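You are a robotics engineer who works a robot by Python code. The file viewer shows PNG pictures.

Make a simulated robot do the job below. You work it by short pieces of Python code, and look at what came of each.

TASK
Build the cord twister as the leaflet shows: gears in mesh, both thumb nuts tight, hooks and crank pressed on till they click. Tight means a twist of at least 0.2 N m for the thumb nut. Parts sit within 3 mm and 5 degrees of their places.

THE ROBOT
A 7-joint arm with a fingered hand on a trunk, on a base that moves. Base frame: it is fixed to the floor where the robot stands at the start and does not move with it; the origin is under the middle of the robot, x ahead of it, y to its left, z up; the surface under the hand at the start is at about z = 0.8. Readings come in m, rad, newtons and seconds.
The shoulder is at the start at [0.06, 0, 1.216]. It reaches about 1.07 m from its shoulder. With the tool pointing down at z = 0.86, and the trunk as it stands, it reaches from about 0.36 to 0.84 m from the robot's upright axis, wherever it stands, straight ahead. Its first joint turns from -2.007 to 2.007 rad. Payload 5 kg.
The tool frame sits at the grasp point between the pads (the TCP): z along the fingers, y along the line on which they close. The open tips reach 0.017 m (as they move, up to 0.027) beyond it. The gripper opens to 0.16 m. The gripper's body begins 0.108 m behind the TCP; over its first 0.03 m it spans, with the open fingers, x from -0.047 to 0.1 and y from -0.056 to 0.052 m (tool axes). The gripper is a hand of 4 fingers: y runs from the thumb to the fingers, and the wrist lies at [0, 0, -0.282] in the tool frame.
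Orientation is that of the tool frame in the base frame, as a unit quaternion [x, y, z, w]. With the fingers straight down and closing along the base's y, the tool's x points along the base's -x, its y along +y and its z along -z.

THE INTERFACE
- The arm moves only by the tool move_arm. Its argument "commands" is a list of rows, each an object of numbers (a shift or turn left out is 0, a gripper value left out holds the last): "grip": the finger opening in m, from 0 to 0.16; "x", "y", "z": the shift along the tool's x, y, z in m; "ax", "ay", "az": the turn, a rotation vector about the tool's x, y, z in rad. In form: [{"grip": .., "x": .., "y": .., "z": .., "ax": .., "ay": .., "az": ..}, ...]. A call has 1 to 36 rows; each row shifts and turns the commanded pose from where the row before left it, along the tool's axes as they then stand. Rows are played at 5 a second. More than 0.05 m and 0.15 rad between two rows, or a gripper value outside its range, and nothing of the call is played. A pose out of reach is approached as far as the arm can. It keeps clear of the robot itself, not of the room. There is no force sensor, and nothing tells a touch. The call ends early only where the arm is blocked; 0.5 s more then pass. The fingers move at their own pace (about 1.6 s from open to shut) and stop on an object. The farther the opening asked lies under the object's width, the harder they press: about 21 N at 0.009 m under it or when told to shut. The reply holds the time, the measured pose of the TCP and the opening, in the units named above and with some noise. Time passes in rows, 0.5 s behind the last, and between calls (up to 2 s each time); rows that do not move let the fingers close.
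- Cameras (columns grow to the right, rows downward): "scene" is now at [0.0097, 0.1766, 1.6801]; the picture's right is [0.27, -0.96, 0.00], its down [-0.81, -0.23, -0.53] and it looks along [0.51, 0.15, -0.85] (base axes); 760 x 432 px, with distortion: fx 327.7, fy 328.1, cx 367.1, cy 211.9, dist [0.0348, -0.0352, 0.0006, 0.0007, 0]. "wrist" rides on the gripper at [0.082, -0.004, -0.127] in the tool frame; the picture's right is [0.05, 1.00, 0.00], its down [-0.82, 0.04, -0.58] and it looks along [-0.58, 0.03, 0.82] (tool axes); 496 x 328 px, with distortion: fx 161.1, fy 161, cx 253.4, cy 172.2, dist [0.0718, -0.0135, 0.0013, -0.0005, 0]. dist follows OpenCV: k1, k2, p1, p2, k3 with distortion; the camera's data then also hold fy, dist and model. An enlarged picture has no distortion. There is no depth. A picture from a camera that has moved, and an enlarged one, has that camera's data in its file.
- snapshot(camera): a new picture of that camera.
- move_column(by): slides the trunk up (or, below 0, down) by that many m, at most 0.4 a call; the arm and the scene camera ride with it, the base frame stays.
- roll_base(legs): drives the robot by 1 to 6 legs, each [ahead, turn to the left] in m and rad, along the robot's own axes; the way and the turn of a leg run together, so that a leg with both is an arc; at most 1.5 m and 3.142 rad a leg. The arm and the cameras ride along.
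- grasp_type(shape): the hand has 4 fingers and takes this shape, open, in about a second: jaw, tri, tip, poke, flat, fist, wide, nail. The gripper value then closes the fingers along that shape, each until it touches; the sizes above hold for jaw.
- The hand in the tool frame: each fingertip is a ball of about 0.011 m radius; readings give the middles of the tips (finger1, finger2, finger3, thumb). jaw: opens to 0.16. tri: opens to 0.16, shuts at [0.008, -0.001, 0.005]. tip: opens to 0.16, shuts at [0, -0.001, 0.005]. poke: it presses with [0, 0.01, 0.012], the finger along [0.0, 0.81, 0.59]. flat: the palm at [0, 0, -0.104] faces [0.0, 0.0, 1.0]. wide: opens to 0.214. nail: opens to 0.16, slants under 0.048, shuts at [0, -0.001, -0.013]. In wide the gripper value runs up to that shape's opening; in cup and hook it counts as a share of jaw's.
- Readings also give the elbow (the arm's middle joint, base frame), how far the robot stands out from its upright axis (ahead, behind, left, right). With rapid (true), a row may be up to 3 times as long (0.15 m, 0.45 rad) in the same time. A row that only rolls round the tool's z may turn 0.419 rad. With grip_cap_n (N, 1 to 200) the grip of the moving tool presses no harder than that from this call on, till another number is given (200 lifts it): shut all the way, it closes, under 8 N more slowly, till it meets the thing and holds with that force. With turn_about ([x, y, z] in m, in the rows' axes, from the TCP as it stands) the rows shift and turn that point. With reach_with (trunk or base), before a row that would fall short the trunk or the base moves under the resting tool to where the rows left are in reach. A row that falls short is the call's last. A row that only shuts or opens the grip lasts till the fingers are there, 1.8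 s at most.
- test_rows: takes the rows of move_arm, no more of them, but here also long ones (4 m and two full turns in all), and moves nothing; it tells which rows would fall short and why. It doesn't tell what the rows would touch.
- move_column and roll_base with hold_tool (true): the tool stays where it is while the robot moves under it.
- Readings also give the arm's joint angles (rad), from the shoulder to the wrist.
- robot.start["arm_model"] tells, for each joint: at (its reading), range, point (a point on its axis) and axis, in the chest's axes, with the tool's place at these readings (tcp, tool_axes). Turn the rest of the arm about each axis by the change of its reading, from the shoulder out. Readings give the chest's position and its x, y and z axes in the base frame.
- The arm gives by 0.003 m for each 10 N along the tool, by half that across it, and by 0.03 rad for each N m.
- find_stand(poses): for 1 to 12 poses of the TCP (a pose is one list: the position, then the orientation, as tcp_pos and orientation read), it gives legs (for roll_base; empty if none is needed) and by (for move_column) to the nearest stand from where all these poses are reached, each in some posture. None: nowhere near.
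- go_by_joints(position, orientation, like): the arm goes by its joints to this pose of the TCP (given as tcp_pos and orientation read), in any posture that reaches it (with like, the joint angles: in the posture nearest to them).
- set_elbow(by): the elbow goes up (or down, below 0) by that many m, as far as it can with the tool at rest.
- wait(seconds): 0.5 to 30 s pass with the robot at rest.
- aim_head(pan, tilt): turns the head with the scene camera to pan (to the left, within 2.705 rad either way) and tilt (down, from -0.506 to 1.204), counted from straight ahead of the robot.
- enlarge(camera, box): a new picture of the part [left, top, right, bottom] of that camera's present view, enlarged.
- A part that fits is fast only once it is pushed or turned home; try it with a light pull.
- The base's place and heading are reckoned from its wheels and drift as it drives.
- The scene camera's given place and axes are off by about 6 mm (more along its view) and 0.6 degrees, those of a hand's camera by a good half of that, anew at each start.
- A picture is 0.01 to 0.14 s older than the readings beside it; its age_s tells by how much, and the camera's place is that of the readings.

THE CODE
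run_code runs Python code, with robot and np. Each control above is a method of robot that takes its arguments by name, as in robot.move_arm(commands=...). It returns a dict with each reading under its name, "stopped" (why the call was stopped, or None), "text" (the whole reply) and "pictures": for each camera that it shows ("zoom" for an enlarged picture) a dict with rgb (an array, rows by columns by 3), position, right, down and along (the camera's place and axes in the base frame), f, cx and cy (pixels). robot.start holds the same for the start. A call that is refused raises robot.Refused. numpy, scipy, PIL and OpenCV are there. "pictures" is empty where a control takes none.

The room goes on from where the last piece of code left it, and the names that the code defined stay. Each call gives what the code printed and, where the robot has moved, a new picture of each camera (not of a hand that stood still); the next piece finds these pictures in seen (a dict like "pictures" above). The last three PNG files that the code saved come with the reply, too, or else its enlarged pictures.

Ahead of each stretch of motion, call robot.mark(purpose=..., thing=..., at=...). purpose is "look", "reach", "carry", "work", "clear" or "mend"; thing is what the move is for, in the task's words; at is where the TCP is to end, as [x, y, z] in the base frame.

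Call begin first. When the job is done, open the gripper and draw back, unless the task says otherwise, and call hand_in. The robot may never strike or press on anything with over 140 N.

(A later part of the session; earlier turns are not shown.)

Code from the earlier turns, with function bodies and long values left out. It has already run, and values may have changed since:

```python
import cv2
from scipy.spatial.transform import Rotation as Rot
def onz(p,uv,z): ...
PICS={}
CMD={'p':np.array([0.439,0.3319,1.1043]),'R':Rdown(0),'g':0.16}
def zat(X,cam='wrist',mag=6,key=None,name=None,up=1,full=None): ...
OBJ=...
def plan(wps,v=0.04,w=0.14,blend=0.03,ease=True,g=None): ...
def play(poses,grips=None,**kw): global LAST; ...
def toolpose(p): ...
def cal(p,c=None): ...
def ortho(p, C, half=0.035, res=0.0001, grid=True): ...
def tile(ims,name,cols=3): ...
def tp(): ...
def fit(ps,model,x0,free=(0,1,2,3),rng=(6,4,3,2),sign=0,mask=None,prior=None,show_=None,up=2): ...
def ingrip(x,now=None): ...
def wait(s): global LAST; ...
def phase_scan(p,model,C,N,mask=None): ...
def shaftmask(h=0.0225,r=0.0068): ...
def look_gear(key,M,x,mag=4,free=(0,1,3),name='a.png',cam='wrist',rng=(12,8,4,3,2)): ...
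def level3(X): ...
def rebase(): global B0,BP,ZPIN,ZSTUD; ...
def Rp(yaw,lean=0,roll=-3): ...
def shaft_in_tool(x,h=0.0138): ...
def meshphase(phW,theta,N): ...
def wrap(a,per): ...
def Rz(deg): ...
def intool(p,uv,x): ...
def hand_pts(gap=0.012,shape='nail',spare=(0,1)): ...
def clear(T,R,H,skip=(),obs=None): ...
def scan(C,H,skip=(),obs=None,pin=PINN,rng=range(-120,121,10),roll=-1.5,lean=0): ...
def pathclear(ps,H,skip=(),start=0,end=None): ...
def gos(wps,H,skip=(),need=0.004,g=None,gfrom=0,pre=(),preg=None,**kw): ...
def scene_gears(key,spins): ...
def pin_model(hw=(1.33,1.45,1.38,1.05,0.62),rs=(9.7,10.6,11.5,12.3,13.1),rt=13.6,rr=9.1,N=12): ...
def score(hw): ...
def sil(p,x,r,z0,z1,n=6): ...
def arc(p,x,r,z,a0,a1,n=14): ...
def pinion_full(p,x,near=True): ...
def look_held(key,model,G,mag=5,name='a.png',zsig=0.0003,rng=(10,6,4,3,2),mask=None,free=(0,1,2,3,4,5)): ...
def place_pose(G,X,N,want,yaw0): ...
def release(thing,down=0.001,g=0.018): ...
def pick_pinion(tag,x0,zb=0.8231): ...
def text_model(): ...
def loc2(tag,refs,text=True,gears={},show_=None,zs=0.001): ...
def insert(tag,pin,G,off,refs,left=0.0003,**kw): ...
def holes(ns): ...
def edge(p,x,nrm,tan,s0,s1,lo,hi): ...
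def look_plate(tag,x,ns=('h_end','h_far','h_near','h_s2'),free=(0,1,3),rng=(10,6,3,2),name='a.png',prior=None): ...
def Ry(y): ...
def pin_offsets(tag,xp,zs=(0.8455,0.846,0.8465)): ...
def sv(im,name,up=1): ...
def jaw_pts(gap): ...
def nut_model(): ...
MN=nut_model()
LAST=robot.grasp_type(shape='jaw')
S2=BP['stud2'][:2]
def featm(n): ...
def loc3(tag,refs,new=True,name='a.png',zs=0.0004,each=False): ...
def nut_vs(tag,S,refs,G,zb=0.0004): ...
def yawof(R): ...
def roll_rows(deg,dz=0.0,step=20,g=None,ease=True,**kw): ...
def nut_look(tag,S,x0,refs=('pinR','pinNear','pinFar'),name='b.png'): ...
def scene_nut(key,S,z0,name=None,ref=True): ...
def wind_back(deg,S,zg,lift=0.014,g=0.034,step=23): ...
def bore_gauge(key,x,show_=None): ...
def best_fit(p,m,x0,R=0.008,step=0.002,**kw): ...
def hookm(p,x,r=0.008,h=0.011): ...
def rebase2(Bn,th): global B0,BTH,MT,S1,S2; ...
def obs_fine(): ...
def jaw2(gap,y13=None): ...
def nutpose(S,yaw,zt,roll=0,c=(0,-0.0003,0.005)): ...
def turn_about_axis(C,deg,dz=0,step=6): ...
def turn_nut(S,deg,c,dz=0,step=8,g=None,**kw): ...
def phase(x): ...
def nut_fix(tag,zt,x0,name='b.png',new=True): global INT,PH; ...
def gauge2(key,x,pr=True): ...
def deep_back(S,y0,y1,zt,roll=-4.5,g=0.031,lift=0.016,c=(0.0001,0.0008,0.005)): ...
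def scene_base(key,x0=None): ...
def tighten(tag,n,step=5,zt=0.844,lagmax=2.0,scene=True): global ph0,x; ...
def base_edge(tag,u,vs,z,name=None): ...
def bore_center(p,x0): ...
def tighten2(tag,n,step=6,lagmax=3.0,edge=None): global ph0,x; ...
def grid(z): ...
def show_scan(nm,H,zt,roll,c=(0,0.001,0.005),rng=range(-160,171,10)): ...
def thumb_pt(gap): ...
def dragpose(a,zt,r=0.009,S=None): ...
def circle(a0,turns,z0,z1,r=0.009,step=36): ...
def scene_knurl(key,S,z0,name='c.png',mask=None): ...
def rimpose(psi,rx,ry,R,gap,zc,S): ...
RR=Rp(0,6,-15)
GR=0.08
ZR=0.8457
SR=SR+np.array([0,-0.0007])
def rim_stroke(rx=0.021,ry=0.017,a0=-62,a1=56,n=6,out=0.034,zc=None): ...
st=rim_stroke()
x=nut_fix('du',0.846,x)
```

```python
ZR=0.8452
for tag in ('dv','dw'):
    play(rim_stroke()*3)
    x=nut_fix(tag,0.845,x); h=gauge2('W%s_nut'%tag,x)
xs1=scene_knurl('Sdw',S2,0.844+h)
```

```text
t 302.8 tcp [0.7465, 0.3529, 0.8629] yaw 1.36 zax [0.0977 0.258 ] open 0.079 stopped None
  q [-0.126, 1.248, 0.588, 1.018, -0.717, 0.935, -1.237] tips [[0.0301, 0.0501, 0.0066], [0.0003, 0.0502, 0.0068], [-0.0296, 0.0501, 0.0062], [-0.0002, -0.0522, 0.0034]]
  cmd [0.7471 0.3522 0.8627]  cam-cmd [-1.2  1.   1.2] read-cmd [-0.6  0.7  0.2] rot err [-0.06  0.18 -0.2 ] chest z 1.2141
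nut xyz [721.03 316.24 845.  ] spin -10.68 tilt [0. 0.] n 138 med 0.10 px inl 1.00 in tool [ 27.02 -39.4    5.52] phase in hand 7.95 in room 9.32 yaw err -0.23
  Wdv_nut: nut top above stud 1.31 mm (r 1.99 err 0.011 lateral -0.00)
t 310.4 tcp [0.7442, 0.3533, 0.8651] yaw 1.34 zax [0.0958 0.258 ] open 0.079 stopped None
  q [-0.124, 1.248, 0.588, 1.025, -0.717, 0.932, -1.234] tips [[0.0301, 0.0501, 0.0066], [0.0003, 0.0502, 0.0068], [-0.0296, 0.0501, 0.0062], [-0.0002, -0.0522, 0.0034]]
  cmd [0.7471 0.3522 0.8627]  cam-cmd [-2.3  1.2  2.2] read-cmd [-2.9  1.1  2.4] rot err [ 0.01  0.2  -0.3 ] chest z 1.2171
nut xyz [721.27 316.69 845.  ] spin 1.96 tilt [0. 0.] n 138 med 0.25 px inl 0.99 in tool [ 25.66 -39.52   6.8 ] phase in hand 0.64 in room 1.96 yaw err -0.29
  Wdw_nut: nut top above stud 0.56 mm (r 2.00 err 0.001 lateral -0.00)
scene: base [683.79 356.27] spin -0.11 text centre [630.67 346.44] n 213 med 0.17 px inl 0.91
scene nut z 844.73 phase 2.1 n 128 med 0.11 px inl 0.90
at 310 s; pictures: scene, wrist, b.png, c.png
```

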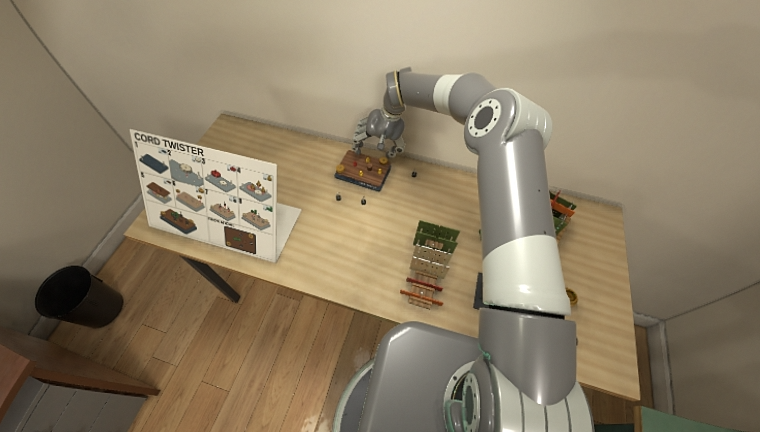

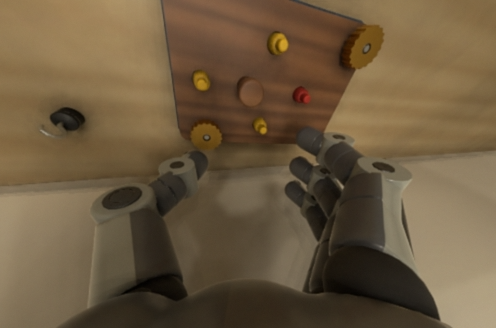

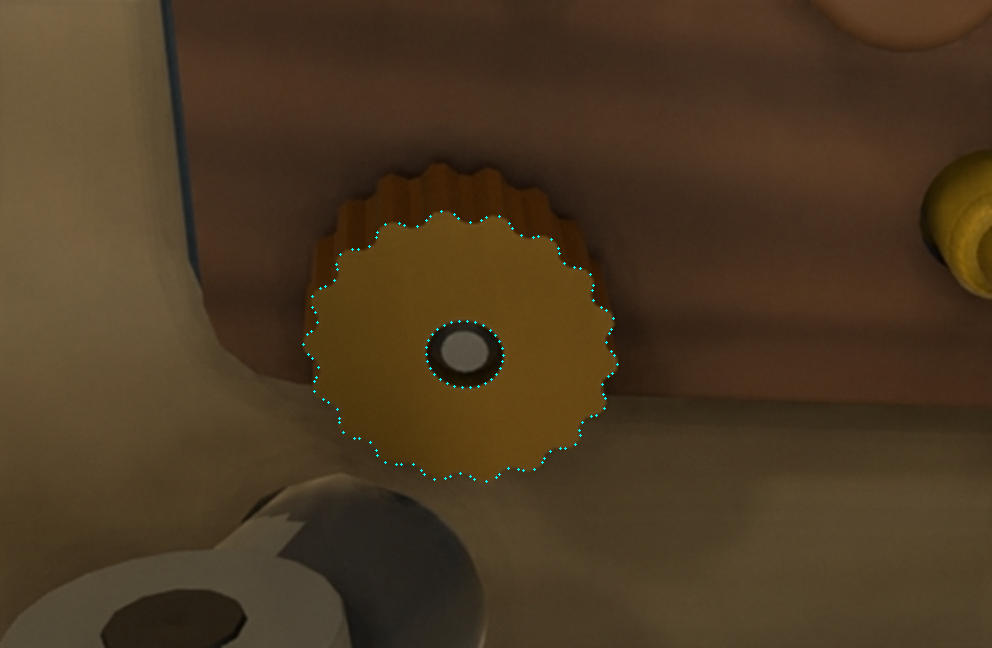

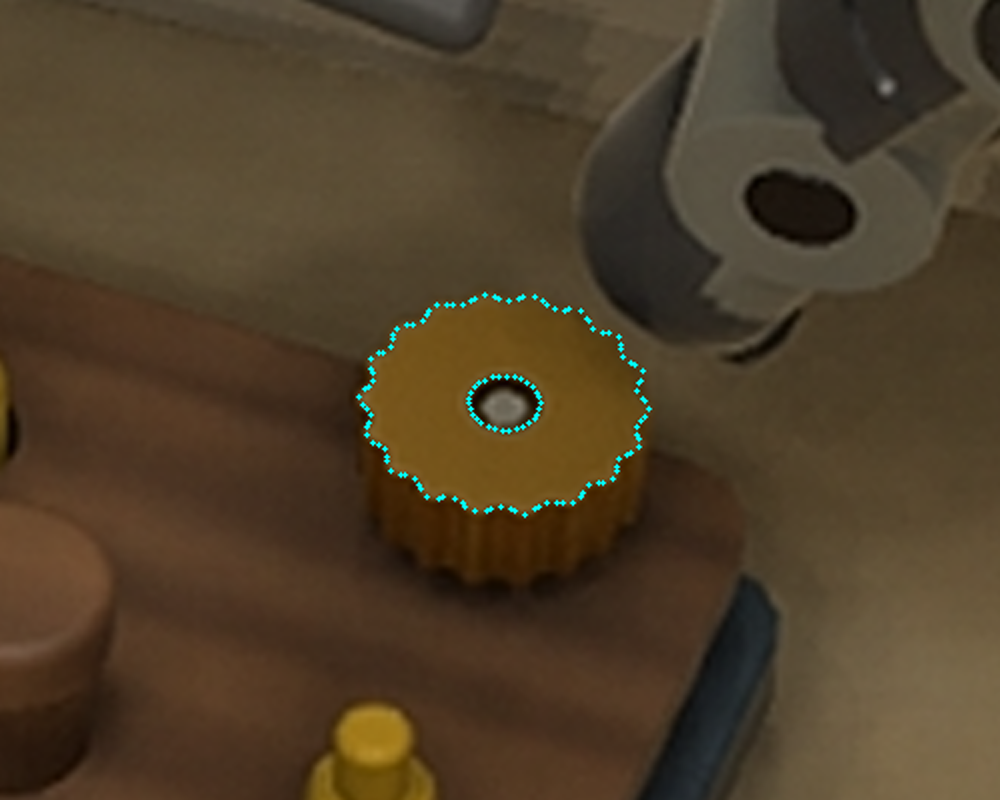

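```python
ZR=0.8444
play(rim_stroke()*2)
x=nut_fix('dx',0.8441,x); h=gauge2('Wdx_nut',x); pr=np.degrees(x[3])%20
for k in range(3):
    h0=h; play(rim_stroke())
    x=nut_fix('dy%d'%k,0.844,x); h=gauge2('Wdy%d_nut'%k,x); p1=np.degrees(x[3])%20; print('advance deg ~%.0f, phase step %.1f'%((h0-h)*360000,(pr-p1)%20)); pr=p1
    if h0-h<0.00013: break
```

```text
t 315.8 tcp [0.7437, 0.3537, 0.8629] yaw 1.36 zax [0.0977 0.258 ] open 0.0793 stopped None
  q [-0.12, 1.248, 0.595, 1.028, -0.724, 0.93, -1.229] tips [[0.0301, 0.0501, 0.0066], [0.0003, 0.0502, 0.0068], [-0.0296, 0.0501, 0.0062], [-0.0002, -0.0522, 0.0034]]
  cmd [0.7471 0.3522 0.8619]  cam-cmd [-3.   2.2 -0.1] read-cmd [-3.4  1.5  1. ] rot err [ 0.06  0.21 -0.19] chest z 1.2142
nut xyz [721.05 317.46 844.1 ] spin -2.40 tilt [0. 0.] n 138 med 0.22 px inl 0.99 in tool [ 25.4  -38.92   5.73] phase in hand 16.22 in room 17.60 yaw err -0.23
  Wdx_nut: nut top above stud 0.08 mm (r 2.00 err 0.015 lateral 0.00)
t 318.7 tcp [0.7441, 0.3536, 0.8652] yaw 1.36 zax [0.0977 0.258 ] open 0.08 stopped None
  q [-0.117, 1.251, 0.604, 1.025, -0.737, 0.934, -1.225] tips [[0.0301, 0.0501, 0.0066], [0.0003, 0.0502, 0.0068], [-0.0296, 0.0501, 0.0062], [0.0005, -0.0537, 0.0041]]
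  cmd [0.7471 0.3522 0.8619]  cam-cmd [-2.4  0.5  4. ] read-cmd [-3.   1.4  3.3] rot err [-0.01  0.21 -0.29] chest z 1.2169
nut xyz [721.12 316.55 844.  ] spin -8.18 tilt [0. 0.] n 138 med 0.13 px inl 1.00 in tool [ 25.86 -39.79   7.88] phase in hand 10.49 in room 11.82 yaw err -0.28
  Wdy0_nut: nut top above stud -0.15 mm (r 2.01 err 0.015 lateral 0.01)
advance deg ~82, phase step 5.8
t 321.5 tcp [0.7447, 0.3509, 0.8654] yaw 1.34 zax [0.0958 0.258 ] open 0.0793 stopped None
  q [-0.119, 1.248, 0.597, 1.028, -0.728, 0.932, -1.229] tips [[0.0301, 0.0501, 0.0066], [0.0003, 0.0502, 0.0068], [-0.0296, 0.0501, 0.0062], [-0.0003, -0.0527, 0.0038]]
  cmd [0.7471 0.3522 0.8619]  cam-cmd [-2.6  0.6  2.1] read-cmd [-2.4 -1.3  3.5] rot err [ 0.02  0.24 -0.15] chest z 1.2169
nut xyz [721.48 316.75 844.  ] spin 3.82 tilt [0. 0.] n 138 med 0.30 px inl 1.00 in tool [ 25.64 -38.54   7.62] phase in hand 2.43 in room 3.82 yaw err -0.21
  Wdy1_nut: nut top above stud -0.16 mm (r 2.00 err 0.015 lateral 0.00)
advance deg ~5, phase step 8.0
at 321 s; pictures: scene, wrist, b.png
```

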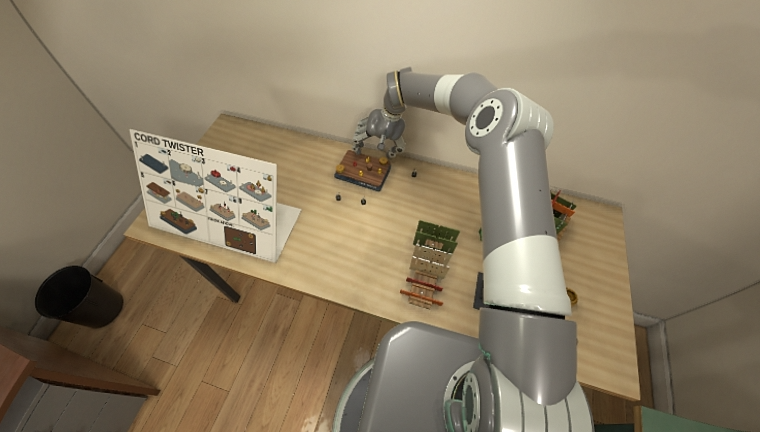

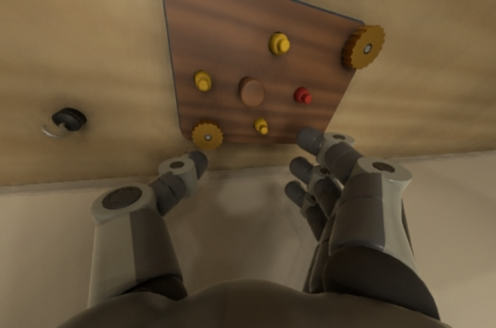

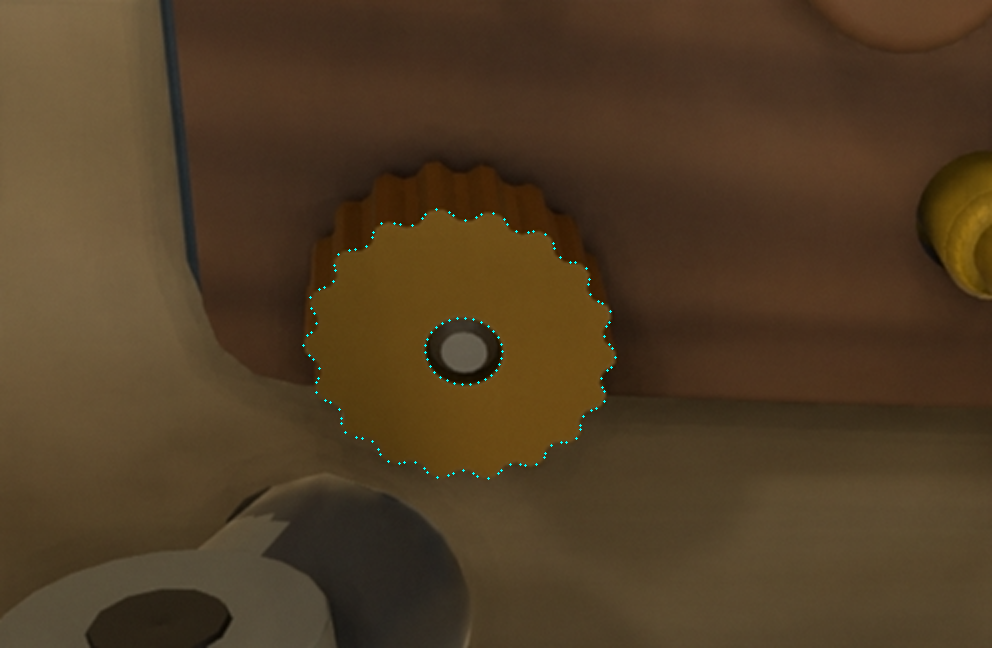

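```python
SN=np.array([0.7213,0.3160])
p0,R0=CMD['p'].copy(),CMD['R'].copy()
pe,Re=nutpose(SN,-42,0.8505,-3,c=(0.0001,0.001,0.005))
wps=[(p0+[-0.002,0,0.018],R0,0.01),(pe+[0,0.003,0.02],Rp(-36,0,-4),0.015),(pe,Re,0.008)]
ps=plan(wps,blend=0.008); gs=[GR,GR]+list(np.linspace(0.07,0.031,4))+[0.031]*(len(ps)-6)
o2=obs_fine(); o2['stud2']=(S2[0],S2[1],0.0135,0.844)
cs=[(round(yawof(Q)),round(c[0]*1000,1),c[1]) for (p_,Q),g in zip(ps,[GR,GR]+gs[:-2]) for c in [clear(p_,Q,jaw_pts(g),obs=o2)]]; print(cs)
def nut_both(tag,zt,x0):
    global INT
    x=nut_fix(tag,zt,x0); p=cal(PICS['W%s_nut'%tag]); x2,i=fit(p,MN,x,free=(0,1,2,3),rng=(3,2,2)); v=x2[:3]-np.array(p['position']); x2[:3]+=v/v[2]*0.0004
    i2=ingrip(x2,toolpose(PICS['W%s_nut'%tag]))[0]; print('   by scale in tool',(i2*1000).round(2)); INT=0.4*INT+0.6*i2; return x
if min(c[1] for c in cs[1:])>1.0:
    play(ps,gs); x=nut_both('dz',0.8438,np.r_[S2,0.8438]); h=gauge2('Wdz_nut',x)
```

```text
[(2, np.float64(5.4), 'stud2'), (2, np.float64(9.4), 'stud2'), (-5, np.float64(10.2), 'stud2'), (-13, np.float64(12.0), 'stud2'), (-20, np.float64(11.2), 'wall'), (-28, np.float64(10.6), 'wall'), (-35, np.float64(9.2), 'wall'), (-39, np.float64(9.3), 'pinFar_top'), (-41, np.float64(3.8), 'pinFar_top'), (-42, np.float64(1.8), 'stud2')]
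t 324.0 tcp [0.7178, 0.3152, 0.8588] yaw -42.09 zax [0.0345 0.0339] open 0.0322 stopped None
  q [-0.264, 1.201, 0.372, 1.011, -0.709, 1.11, -0.506] tips [[0.0301, 0.0251, 0.0061], [-0.0002, 0.0246, 0.0064], [-0.0299, 0.0266, 0.0054], [0.0001, -0.0268, 0.0039]]
  cmd [0.7205 0.315  0.8554]  cam-cmd [-2.6  1.2  3.8] read-cmd [-2.7  0.2  3.4] rot err [-0.32 -0.03 -0.02] chest z 1.2181
nut xyz [721.27 317.32 843.8 ] spin 3.74 tilt [0. 0.] n 135 med 0.13 px inl 0.96 in tool [-0.66  2.4  14.29] phase in hand 5.79 in room 3.74 yaw err -0.05
   by scale in tool [-0.67  2.39 14.3 ]
  Wdz_nut: nut top above stud -0.14 mm (r 2.01 err 0.019 lateral 0.00)
at 324 s; pictures: scene, wrist, b.png
```

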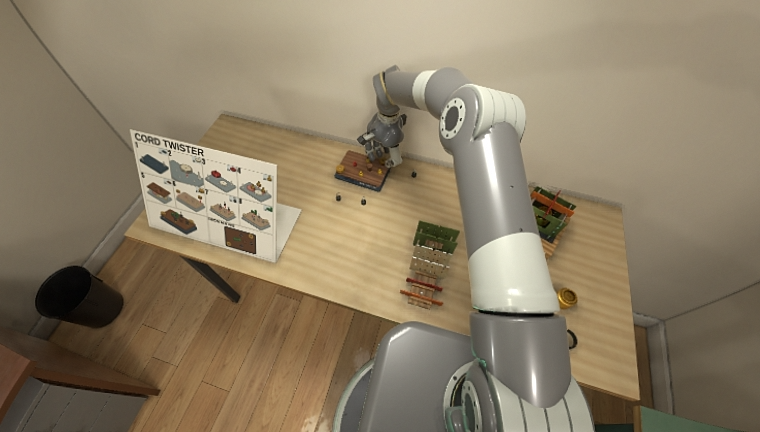

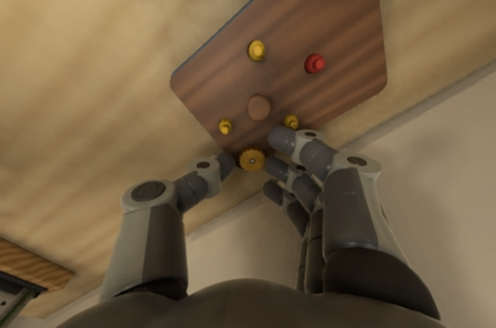

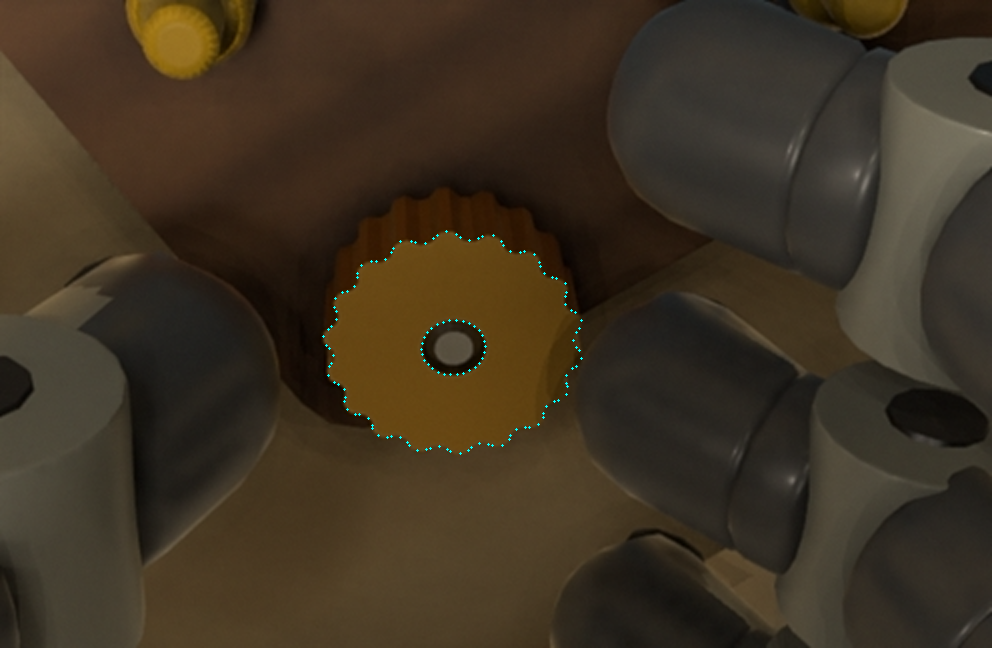

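```python
def jaw3(y1,y2,y3,yt):
    H=jaw_pts(0.025); out=H.copy()
    for xx,y in ((0.03,y1),(0.0,y2),(-0.03,y3)):
        H2=jaw_pts(2*(y-0.0155)+0.009); m=np.zeros(len(H),bool); k={-0.03:0,0.0:1,0.03:2}[xx]; m[k*21:(k+1)*21]=True; out[m]=H2[m]
    H2=jaw_pts(2*(-yt-0.0175)+0.009); out[63:84]=H2[63:84]; return out
for cx in (0.0,0.004,0.008):
    print('cx',cx)
    show_scan(' open',jaw3(0.0255,0.0255,0.0255,-0.027),0.8423,-3,c=(cx,0.0005,0.005),rng=range(-100,-9,5))
    show_scan(' shut',jaw3(0.007 if cx>0.006 else -0.004,0.0245,-0.003,-0.018),0.8423,-3,c=(cx,0.004,0.005),rng=range(-100,-9,5))
```

```text
cx 0.0
 open -100:-6(pinEnd_top) -95:-7(pinEnd_top) -90:-7(pinEnd_top) -85:-6(pinEnd_top) -80:-4(pinEnd_top) -75:-2(pinEnd_top) -70:1(pinEnd_top) -65:3 -60:2(pinFar) -55:0(pinFar) -50:-1(pinFar) -45:-3(pinFar_top) -40:-4(pinFar_top) -35:-3(pinFar_top) -30:-2(pinFar_top) -25:-0(pinFar_top) -20:-2(knob) -15:-4(knob) -10:-7(knob)
 shut -100:-3(pinEnd_top) -95:-3(pinEnd_top) -90:-3(pinEnd_top) -85:-2(pinEnd_top) -80:-1(pinEnd_top) -75:1(pinEnd_top) -70:3(pinEnd_top) -65:2(knob) -60:2(knob) -55:3(knob) -50:3(knob) -45:3 -40:1(pinEnd) -35:-1(pinEnd) -30:-3(pinEnd) -25:-4(pinEnd) -20:-5(pinEnd) -15:-5(pinEnd) -10:-4(pinEnd)
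cx 0.004
 open -100:-7(pinEnd_top) -95:-7(pinEnd_top) -90:-6(pinEnd_top) -85:-3(pinEnd_top) -80:-1(pinEnd_top) -75:2(pinEnd_top) -70:2(wall) -65:1(wall) -60:1(wall) -55:2(wall) -50:2(wall) -45:1(pinFar_top) -40:-1(pinFar_top) -35:-2(pinFar_top) -30:-2(pinFar_top) -25:-0(pinFar_top) -20:1(pinFar_top) -15:-0(knob) -10:-3(knob)
 shut -100:-3(pinEnd_top) -95:-3(pinEnd_top) -90:-2(pinEnd_top) -85:-0(pinEnd_top) -80:2(pinEnd_top) -75:4 -70:6 -65:6 -60:6 -55:6 -50:6 -45:4 -40:2(pinEnd) -35:1(pinEnd) -30:-0(pinEnd) -25:-1(pinEnd) -20:-2(pinEnd) -15:-1(pinEnd) -10:-0(pinEnd)
cx 0.008
 open -100:-7(pinEnd_top) -95:-5(pinEnd_top) -90:-3(pinEnd_top) -85:-0(pinEnd_top) -80:3(pinEnd_top) -75:2(wall) -70:1(wall) -65:-0(wall) -60:-1(wall) -55:-1(wall) -50:-0(wall) -45:1(wall) -40:2(wall) -35:1(pinFar_top) -30:0(pinFar_top) -25:0(pinFar_top) -20:1(pinFar_top) -15:3(pinFar_top) -10:1(knob)
 shut -100:-3(pinEnd_top) -95:-2(pinEnd_top) -90:0(pinEnd_top) -85:2(pinEnd_top) -80:5 -75:7 -70:10 -65:12 -60:12 -55:11 -50:11 -45:11 -40:11 -35:10 -30:9 -25:8 -20:7 -15:6 -10:5
at 324 s; pictures: none, as the robot has not moved
```

```python
NC=CMD['p']+CMD['R']@INT   # the nut's top centre in command coordinates
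print(NC)
def np2(yaw,c,roll=-3): R=Rp(yaw,0,roll); return NC-R@np.array(c),R
ps=[np2(-36,(0.003,0.001,0.015)),np2(-28,(0.006,0.0005,0.014)),np2(-21,(0.0075,0.0003,0.012)),np2(-17,(0.0075,0.0003,0.008)),np2(-16,(0.0075,0.0003,0.005))]
play(ps,[0.031]*len(ps))
x=nut_both('ea',0.8438,x)
```

```text
[0.7231 0.3169 0.8413]
t 325.4 tcp [0.7276, 0.3155, 0.8487] yaw -16.11 zax [0.0093 0.0512] open 0.0316 stopped None
  q [-0.232, 1.267, 0.44, 0.922, -0.773, 1.175, -0.993] tips [[0.0303, 0.0263, 0.0067], [0.0002, 0.026, 0.0061], [-0.0299, 0.0266, 0.0054], [-0.0002, -0.0282, 0.0034]]
  cmd [0.7302 0.3143 0.8463]  cam-cmd [-2.6  1.7  2.1] read-cmd [-2.6  1.2  2.4] rot err [ 0.    0.18 -0.21] chest z 1.2181
nut xyz [721.76 317.68 843.8 ] spin 3.88 tilt [0. 0.] n 138 med 0.16 px inl 0.99 in tool [7.01 0.25 4.1 ] phase in hand 0.05 in room 3.88 yaw err -0.17
   by scale in tool [6.99 0.25 4.13]
at 325 s; pictures: scene, wrist, b.png
```

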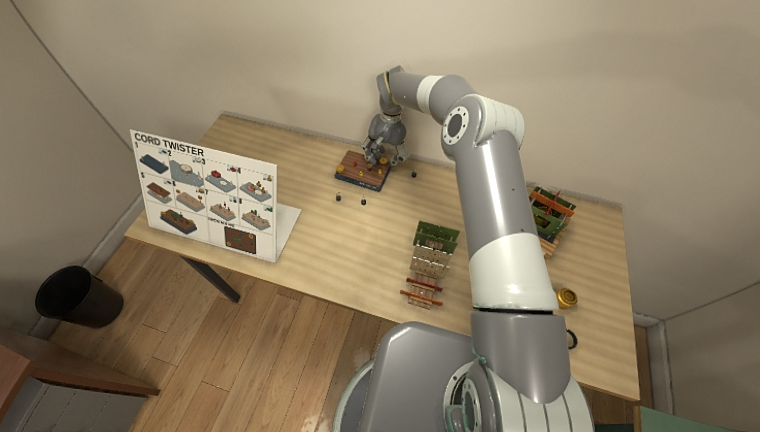

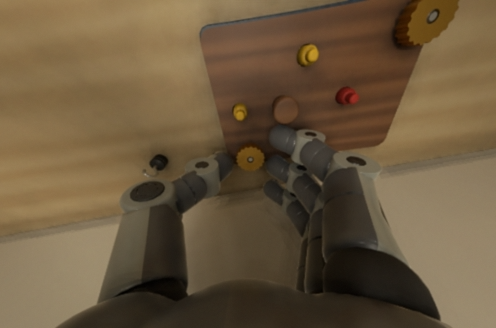

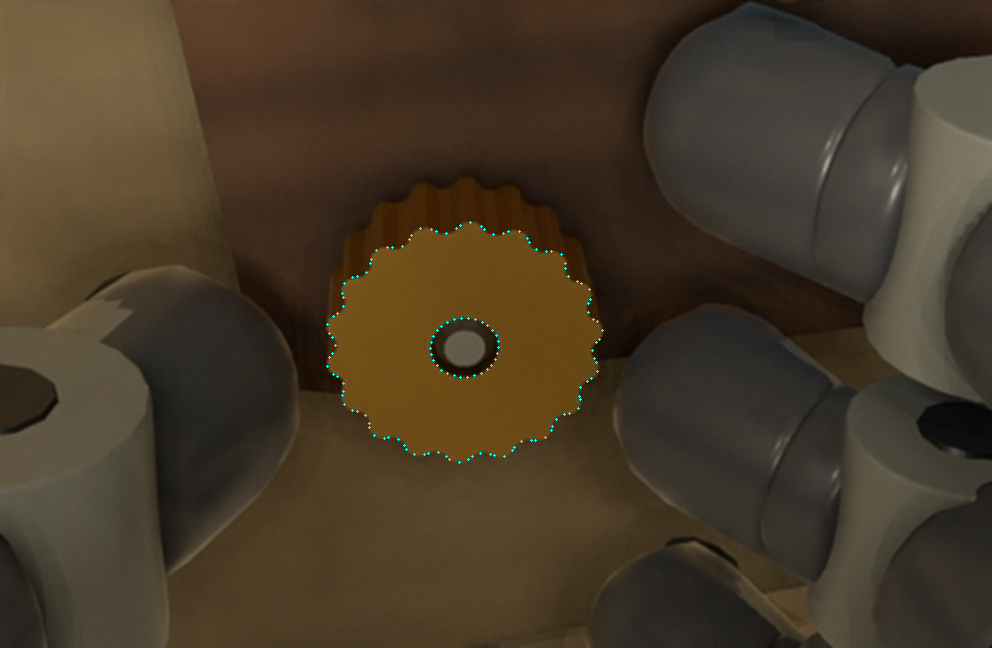

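```python
NC=CMD['p']+CMD['R']@INT
pc,R=np2(-16,(0.0078,0.0008,0.0028))
play([(pc,R)]*5,[None]+[0.0]*4,grip_cap_n=10)
wait(0.6)
x=nut_both('eb',0.8438,x); print(LAST['fingertips'])
```

```text
t 327.4 tcp [0.7277, 0.3142, 0.8479] yaw -16.22 zax [0.011  0.0489] open 0.0136 stopped None
  q [-0.232, 1.272, 0.438, 0.915, -0.773, 1.176, -0.995] tips [[0.0307, 0.0071, 0.0045], [0.0, 0.0221, 0.0067], [-0.0305, 0.0084, 0.0045], [-0.0001, -0.0223, 0.0039]]
  cmd [0.7308 0.3136 0.8449]  cam-cmd [-3.4  0.4  2.4] read-cmd [-3.1  0.6  3. ] rot err [-0.1   0.23 -0.3 ] chest z 1.2181
t 328.0 tcp [0.7278, 0.314, 0.848] yaw -16.22 zax [0.011  0.0489] open 0.0124 stopped None
  q [-0.232, 1.272, 0.438, 0.915, -0.773, 1.176, -0.995] tips [[0.03, 0.0064, 0.0042], [0.0, 0.0221, 0.0067], [-0.0298, 0.0068, 0.0053], [0.0002, -0.0215, 0.0042]]
  cmd [0.7308 0.3136 0.8449]  cam-cmd [-3.4  0.2  2.5] read-cmd [-3.   0.4  3.1] rot err [-0.1   0.22 -0.29] chest z 1.2181
nut xyz [720.62 317.15 843.8 ] spin 3.85 tilt [0. 0.] n 115 med 0.21 px inl 0.95 in tool [8.58 0.83 3.15] phase in hand 0.11 in room 3.85 yaw err -0.26
   by scale in tool [8.44 0.83 3.37]
[[0.03, 0.0064, 0.0042], [0.0, 0.0221, 0.0067], [-0.0298, 0.0068, 0.0053], [0.0002, -0.0215, 0.0042]]
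at 328 s; pictures: scene, wrist, b.png
```

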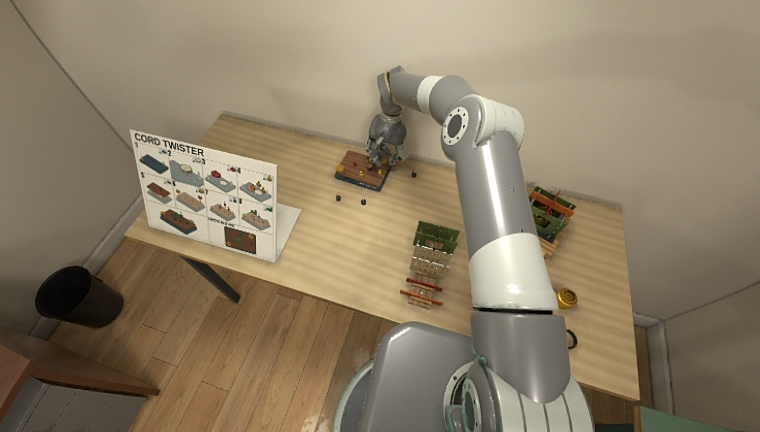

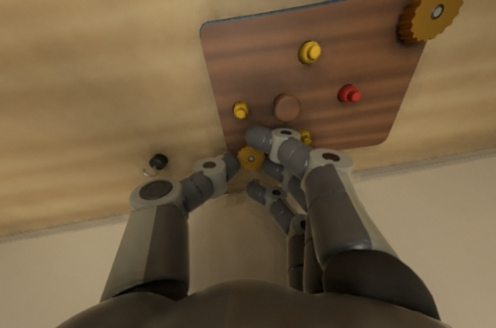

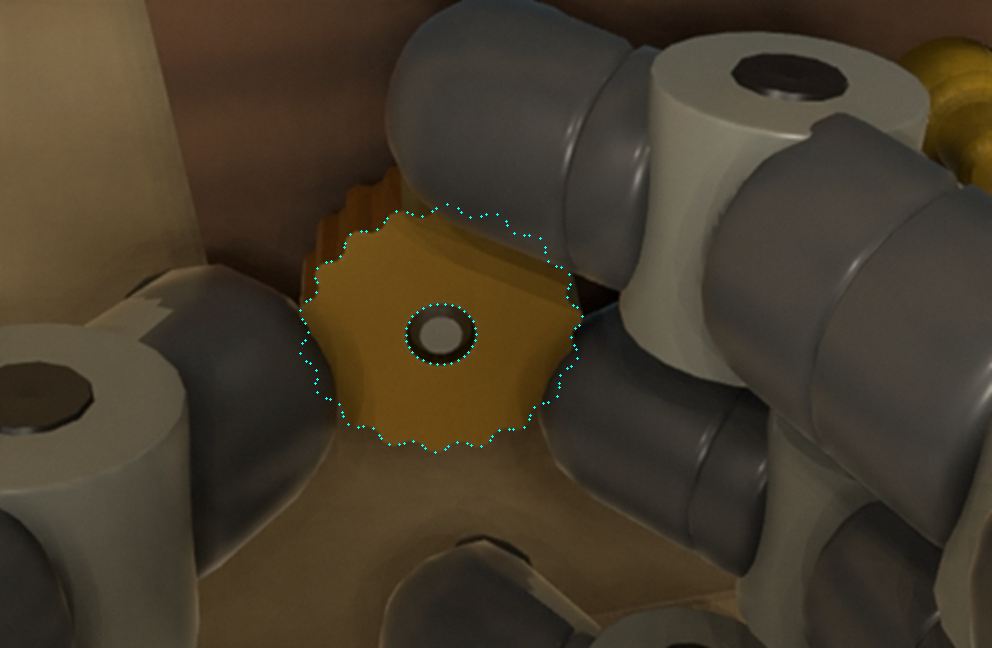

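```python
robot.mark(purpose='work',thing='thumb nut',at=[float(v) for v in CMD['p']])
R=CMD['R']; p0=CMD['p'].copy()
# let the hand give way to the thumb side as the squeeze builds
ps=[(p0-R@np.array([0,0.0007*(j+1),0]),R) for j in range(3)]+[(p0-R@np.array([0,0.0021,0]),R)]
play(ps,None,grip_cap_n=200)
x=nut_both('n2t0',0.844,x)
print(LAST['fingertips'],LAST['opening'])
```

```text
t 329.0 tcp [0.7269, 0.3103, 0.8473] yaw -16.35 zax [0.0111 0.0489] open 0.0087 stopped None
  q [-0.229, 1.269, 0.438, 0.922, -0.771, 1.171, -0.993] tips [[0.0303, 0.0017, 0.0037], [0.0004, 0.0231, 0.0071], [-0.0296, -0.0018, 0.0022], [-0.001, -0.019, 0.0022]]
  cmd [0.7302 0.3116 0.8448]  cam-cmd [-2.8  0.4  2. ] read-cmd [-3.3 -1.3  2.5] rot err [-0.04  0.21 -0.43] chest z 1.2181
nut xyz [720.24 316.63 844.  ] spin 3.74 tilt [0. 0.] n 91 med 0.27 px inl 0.90 in tool [9.05 2.78 2.56] phase in hand 0.13 in room 3.74 yaw err -0.39
   by scale in tool [8.57 2.77 3.34]
[[0.0303, 0.0017, 0.0037], [0.0004, 0.0231, 0.0071], [-0.0296, -0.0018, 0.0022], [-0.001, -0.019, 0.0022]] 0.0087
at 329 s; pictures: scene, wrist, b.png
```

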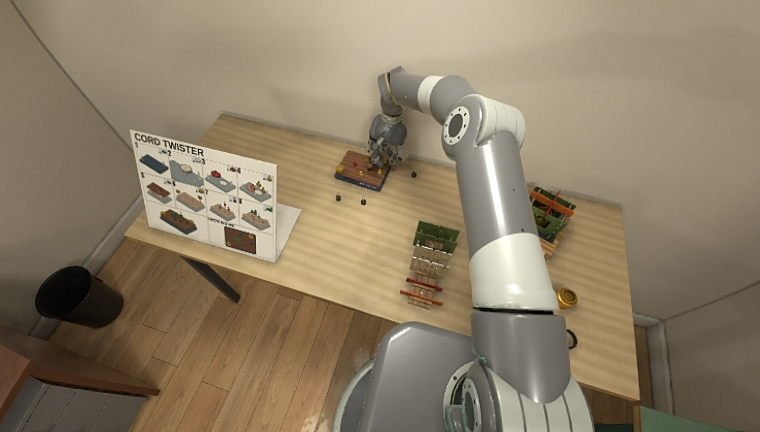

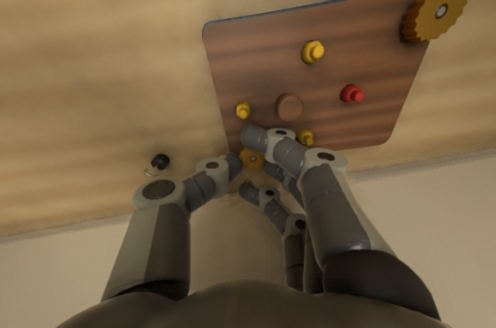

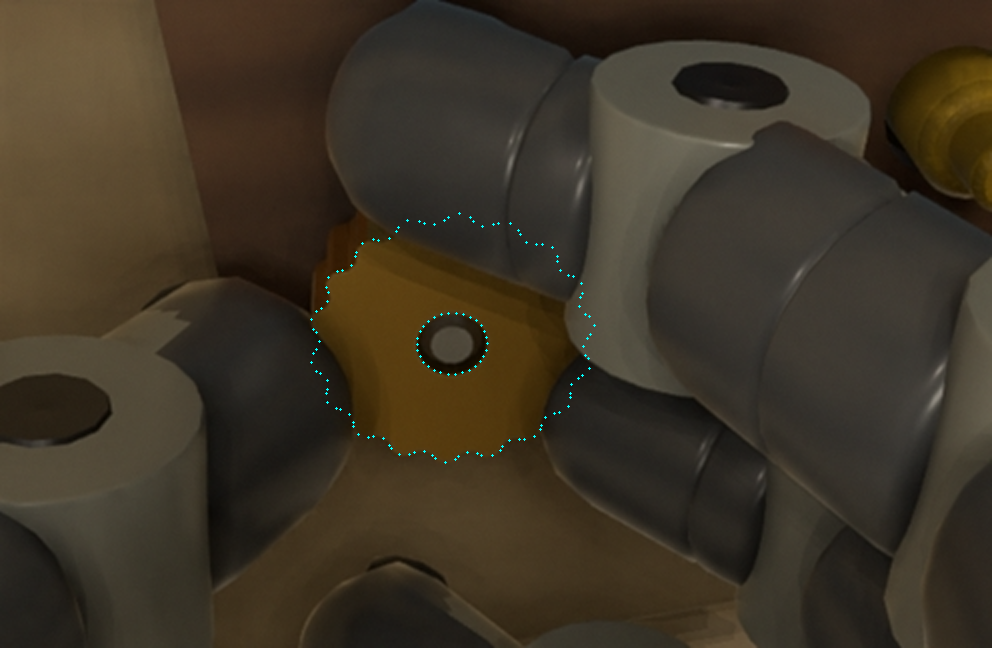

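```python
c=np.array([0.0085,0.0029,0.0033]); print(CMD['p']+CMD['R']@c, NC)
ph0=PH
def tstep(tag,deg,c,step=6):
    global x,ph0
    turn_nut(NC[:2],deg,c,step=step)
    x=nut_both(tag,0.844,x); lag=wrap(PH-ph0-8,20)+8; ph0=PH
    ye=wrap(yawof(Rot.from_quat(LAST['orientation']).as_matrix())-yawof(CMD['R']),360)
    print('   lag %.2f  read yaw err %.2f'%(lag,ye))
tstep('n2t1',18,c)
zb=zat(OBJ['base'],cam='scene',key='Sn2t1_base',name='c.png',up=1.5); xs=scene_base('Sn2t1_base')
```

```text
[0.7229 0.3169 0.8417] [0.7236 0.3167 0.8422]
t 330.1 tcp [0.7265, 0.3094, 0.847] yaw -33.60 zax [0.0299 0.0369] open 0.0076 stopped None
  q [-0.248, 1.241, 0.384, 0.962, -0.721, 1.127, -0.681] tips [[0.0299, -0.0008, 0.0033], [0.0004, 0.0231, 0.0071], [-0.0296, -0.0018, 0.0022], [-0.001, -0.019, 0.0022]]
  cmd [0.7289 0.3094 0.8448]  cam-cmd [-2.4 -2.1  3.6] read-cmd [-2.4  0.   2.2] rot err [-0.41  0.02  0.45] chest z 1.2181
nut xyz [720.82 318.09 844.  ] spin -4.96 tilt [0. 0.] n 93 med 0.25 px inl 0.92 in tool [10.57  4.19  3.01] phase in hand 8.61 in room 15.04 yaw err 0.43
   by scale in tool [10.23  4.17  3.56]
   lag 8.48  read yaw err 0.40
scene: base [683.44 356.57] spin -0.09 text centre [630.33 346.72] n 212 med 0.17 px inl 0.90
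at 330 s; pictures: scene, wrist, b.png, c.png
```

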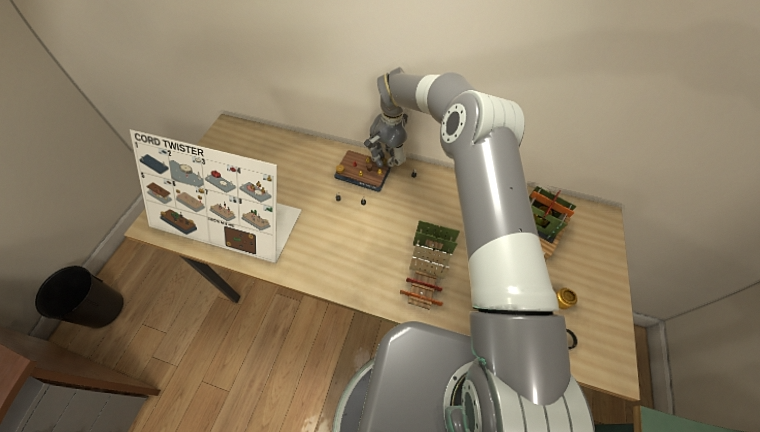

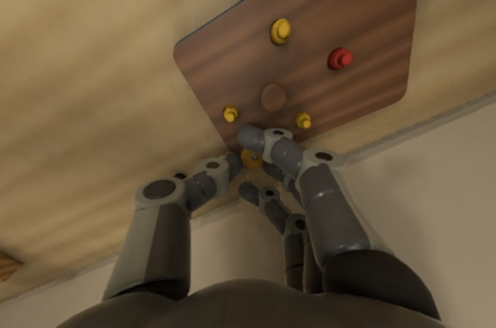

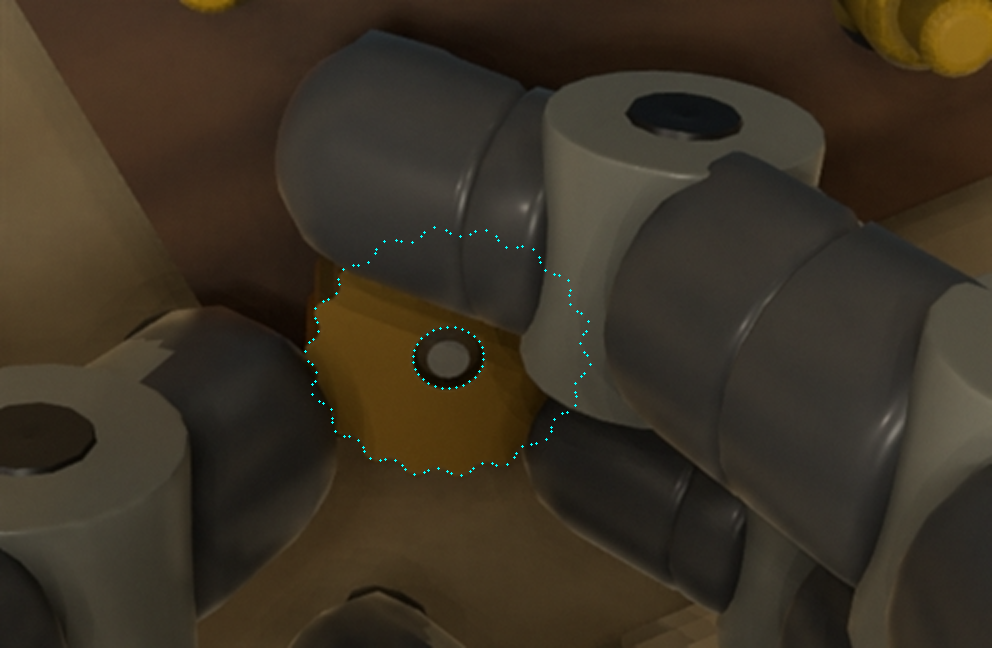

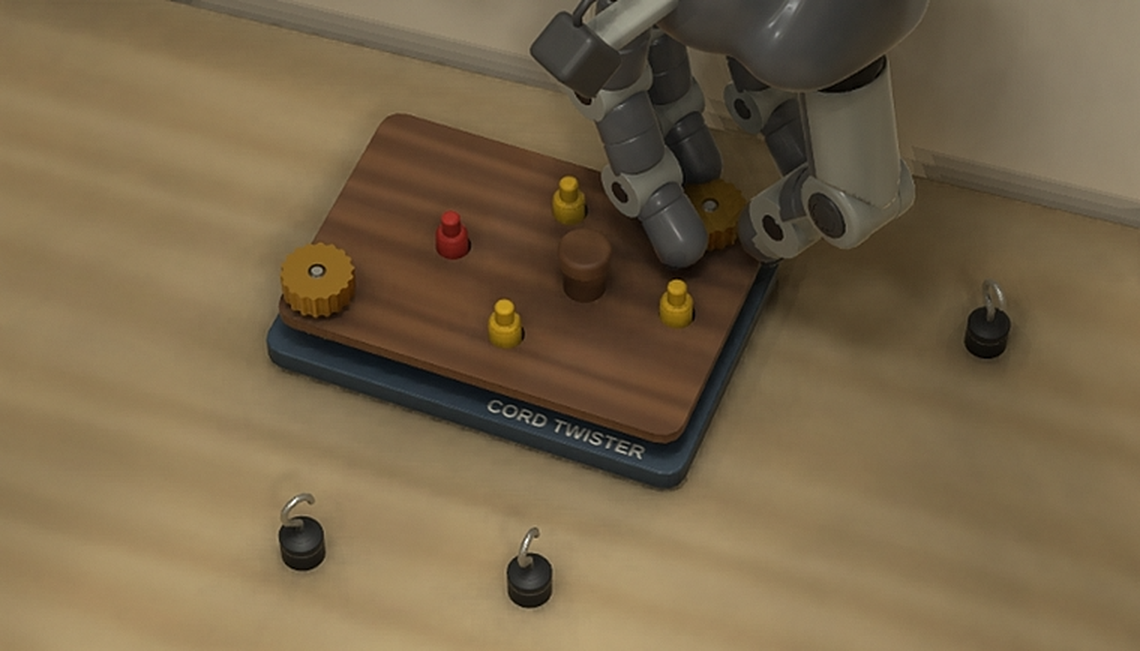

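```python
c=np.array([0.0077,0.0021,0.0033])
tstep('n2t2',15,c,step=5)
zb=zat(OBJ['base'],cam='scene',key='Sn2t2_base',name='c.png',up=1.5); xs=scene_base('Sn2t2_base')
```

```text
t 331.0 tcp [0.725, 0.3058, 0.8474] yaw -49.18 zax [0.0357 0.0299] open 0.0057 stopped None
  q [-0.269, 1.223, 0.335, 0.983, -0.67, 1.103, -0.414] tips [[0.0301, -0.0057, 0.0013], [-0.0002, 0.0207, 0.0073], [-0.0305, -0.0016, 0.002], [0.0004, -0.0151, 0.0017]]
  cmd [0.7269 0.3094 0.8448]  cam-cmd [-2.2 -3.5  3.2] read-cmd [-1.9 -3.6  2.6] rot err [-0.15  0.3  -0.06] chest z 1.2183
nut xyz [739.4  328.04 844.  ] spin 16.89 tilt [0. 0.] n 31 med 0.37 px inl 0.77 in tool [ 6.9  24.21  4.  ] phase in hand 6.00 in room 16.89 yaw err -0.11
   by scale in tool [ 4.64 24.88  7.7 ]
   lag 17.39  read yaw err -0.18
scene: base [683.01 357.32] spin -0.11 text centre [629.9  347.48] n 216 med 0.20 px inl 0.87
at 331 s; pictures: scene, wrist, b.png, c.png
```

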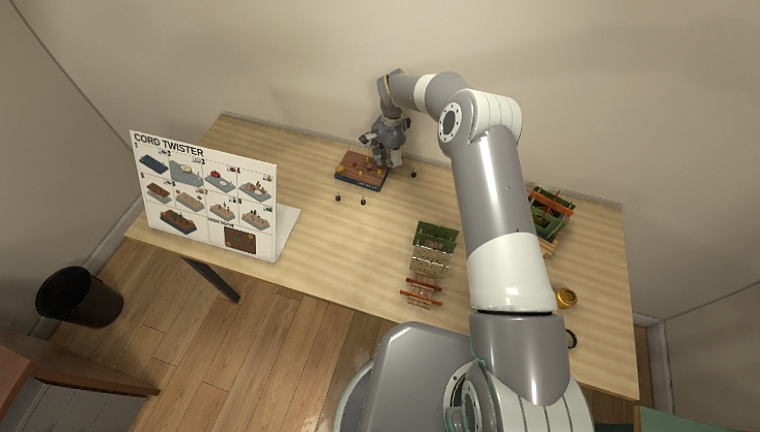

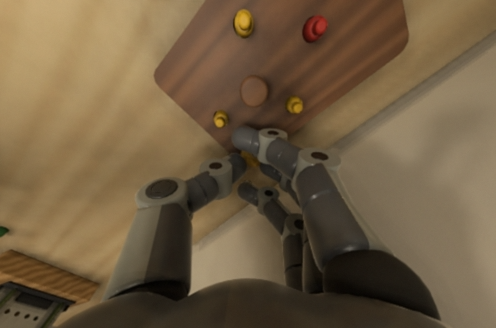

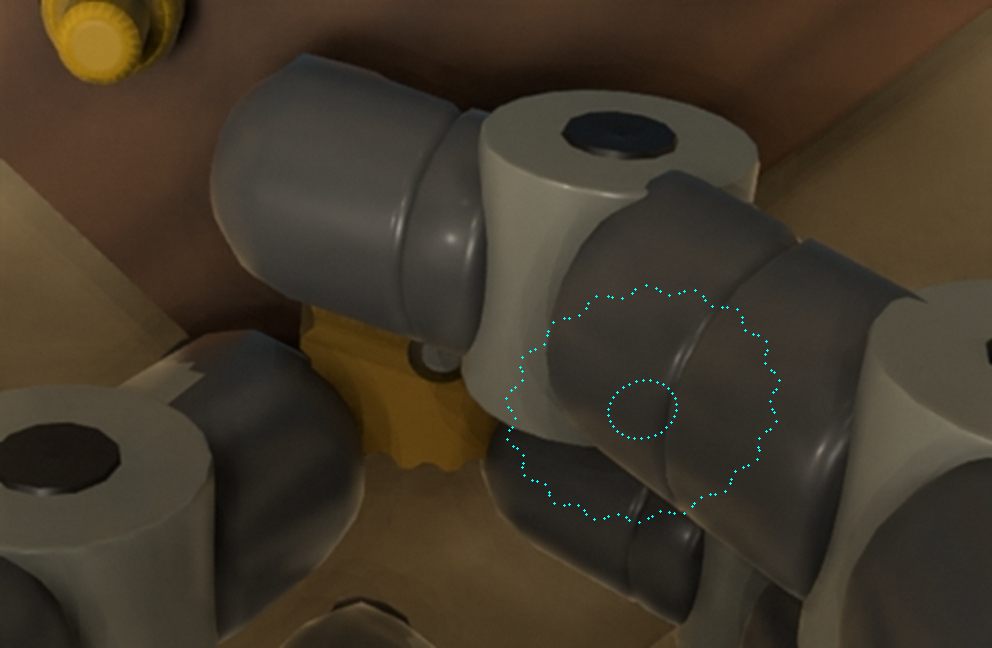

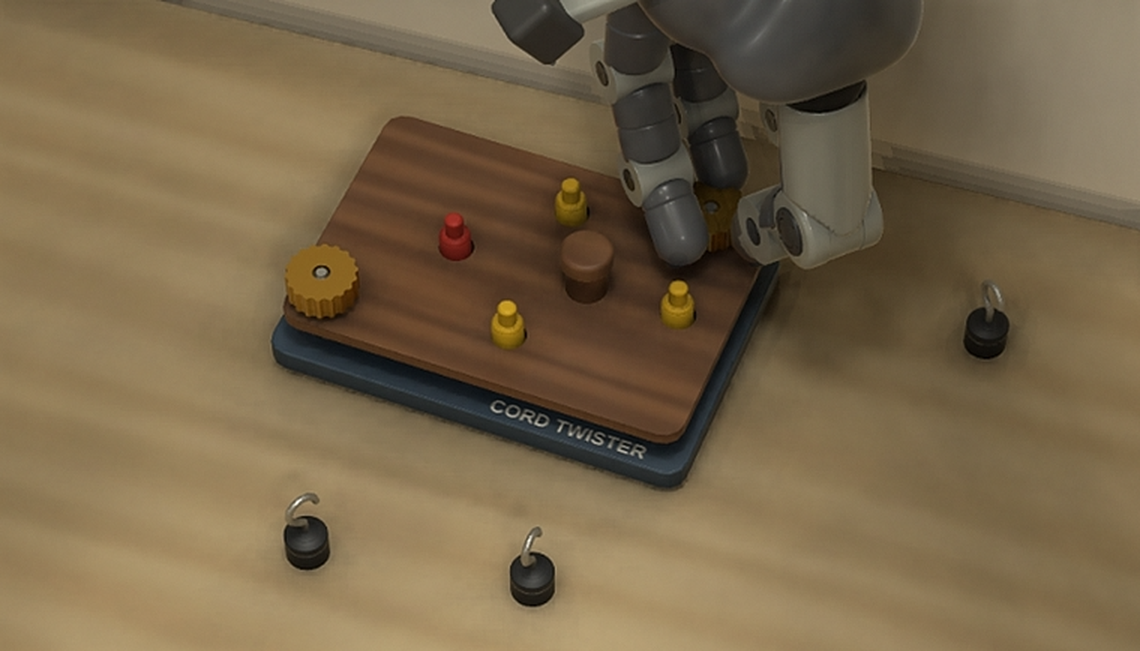

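```python
z=PICS['Wn2t2_nut']; p=cal(z); t,R=toolpose(z)
X=onz(p,(437,356),0.844); print(X, R.T@(X-t))
ims=[]
for k,uv in (('Wn2t0_nut',None),('Wn2t1_nut',None),('Wn2t2_nut',(437,356))):
    pp=cal(PICS[k])
    C={'Wn2t0_nut':np.array([0.72024,0.31663,0.844]),'Wn2t1_nut':np.array([0.72082,0.31809,0.844]),'Wn2t2_nut':X}[k]
    im=ortho(pp,C,half=0.02,res=0.00008); im=np.clip(im*2.0,0,255).astype(np.uint8)
    for a in range(0,360,20):
        aa=np.radians(a+3.74); u=int(250-np.sin(aa)*0.0135/0.00008); v=int(250-np.cos(aa)*0.0135/0.00008); cv2.circle(im,(u,v),2,(0,255,255),-1)
    ims.append(im)
tile(ims,'a.png',3)
```

```text
[0.7889 0.3193 0.844 ] [-0.0321  0.0559  0.0055]
at 331 s; pictures: a.png
```

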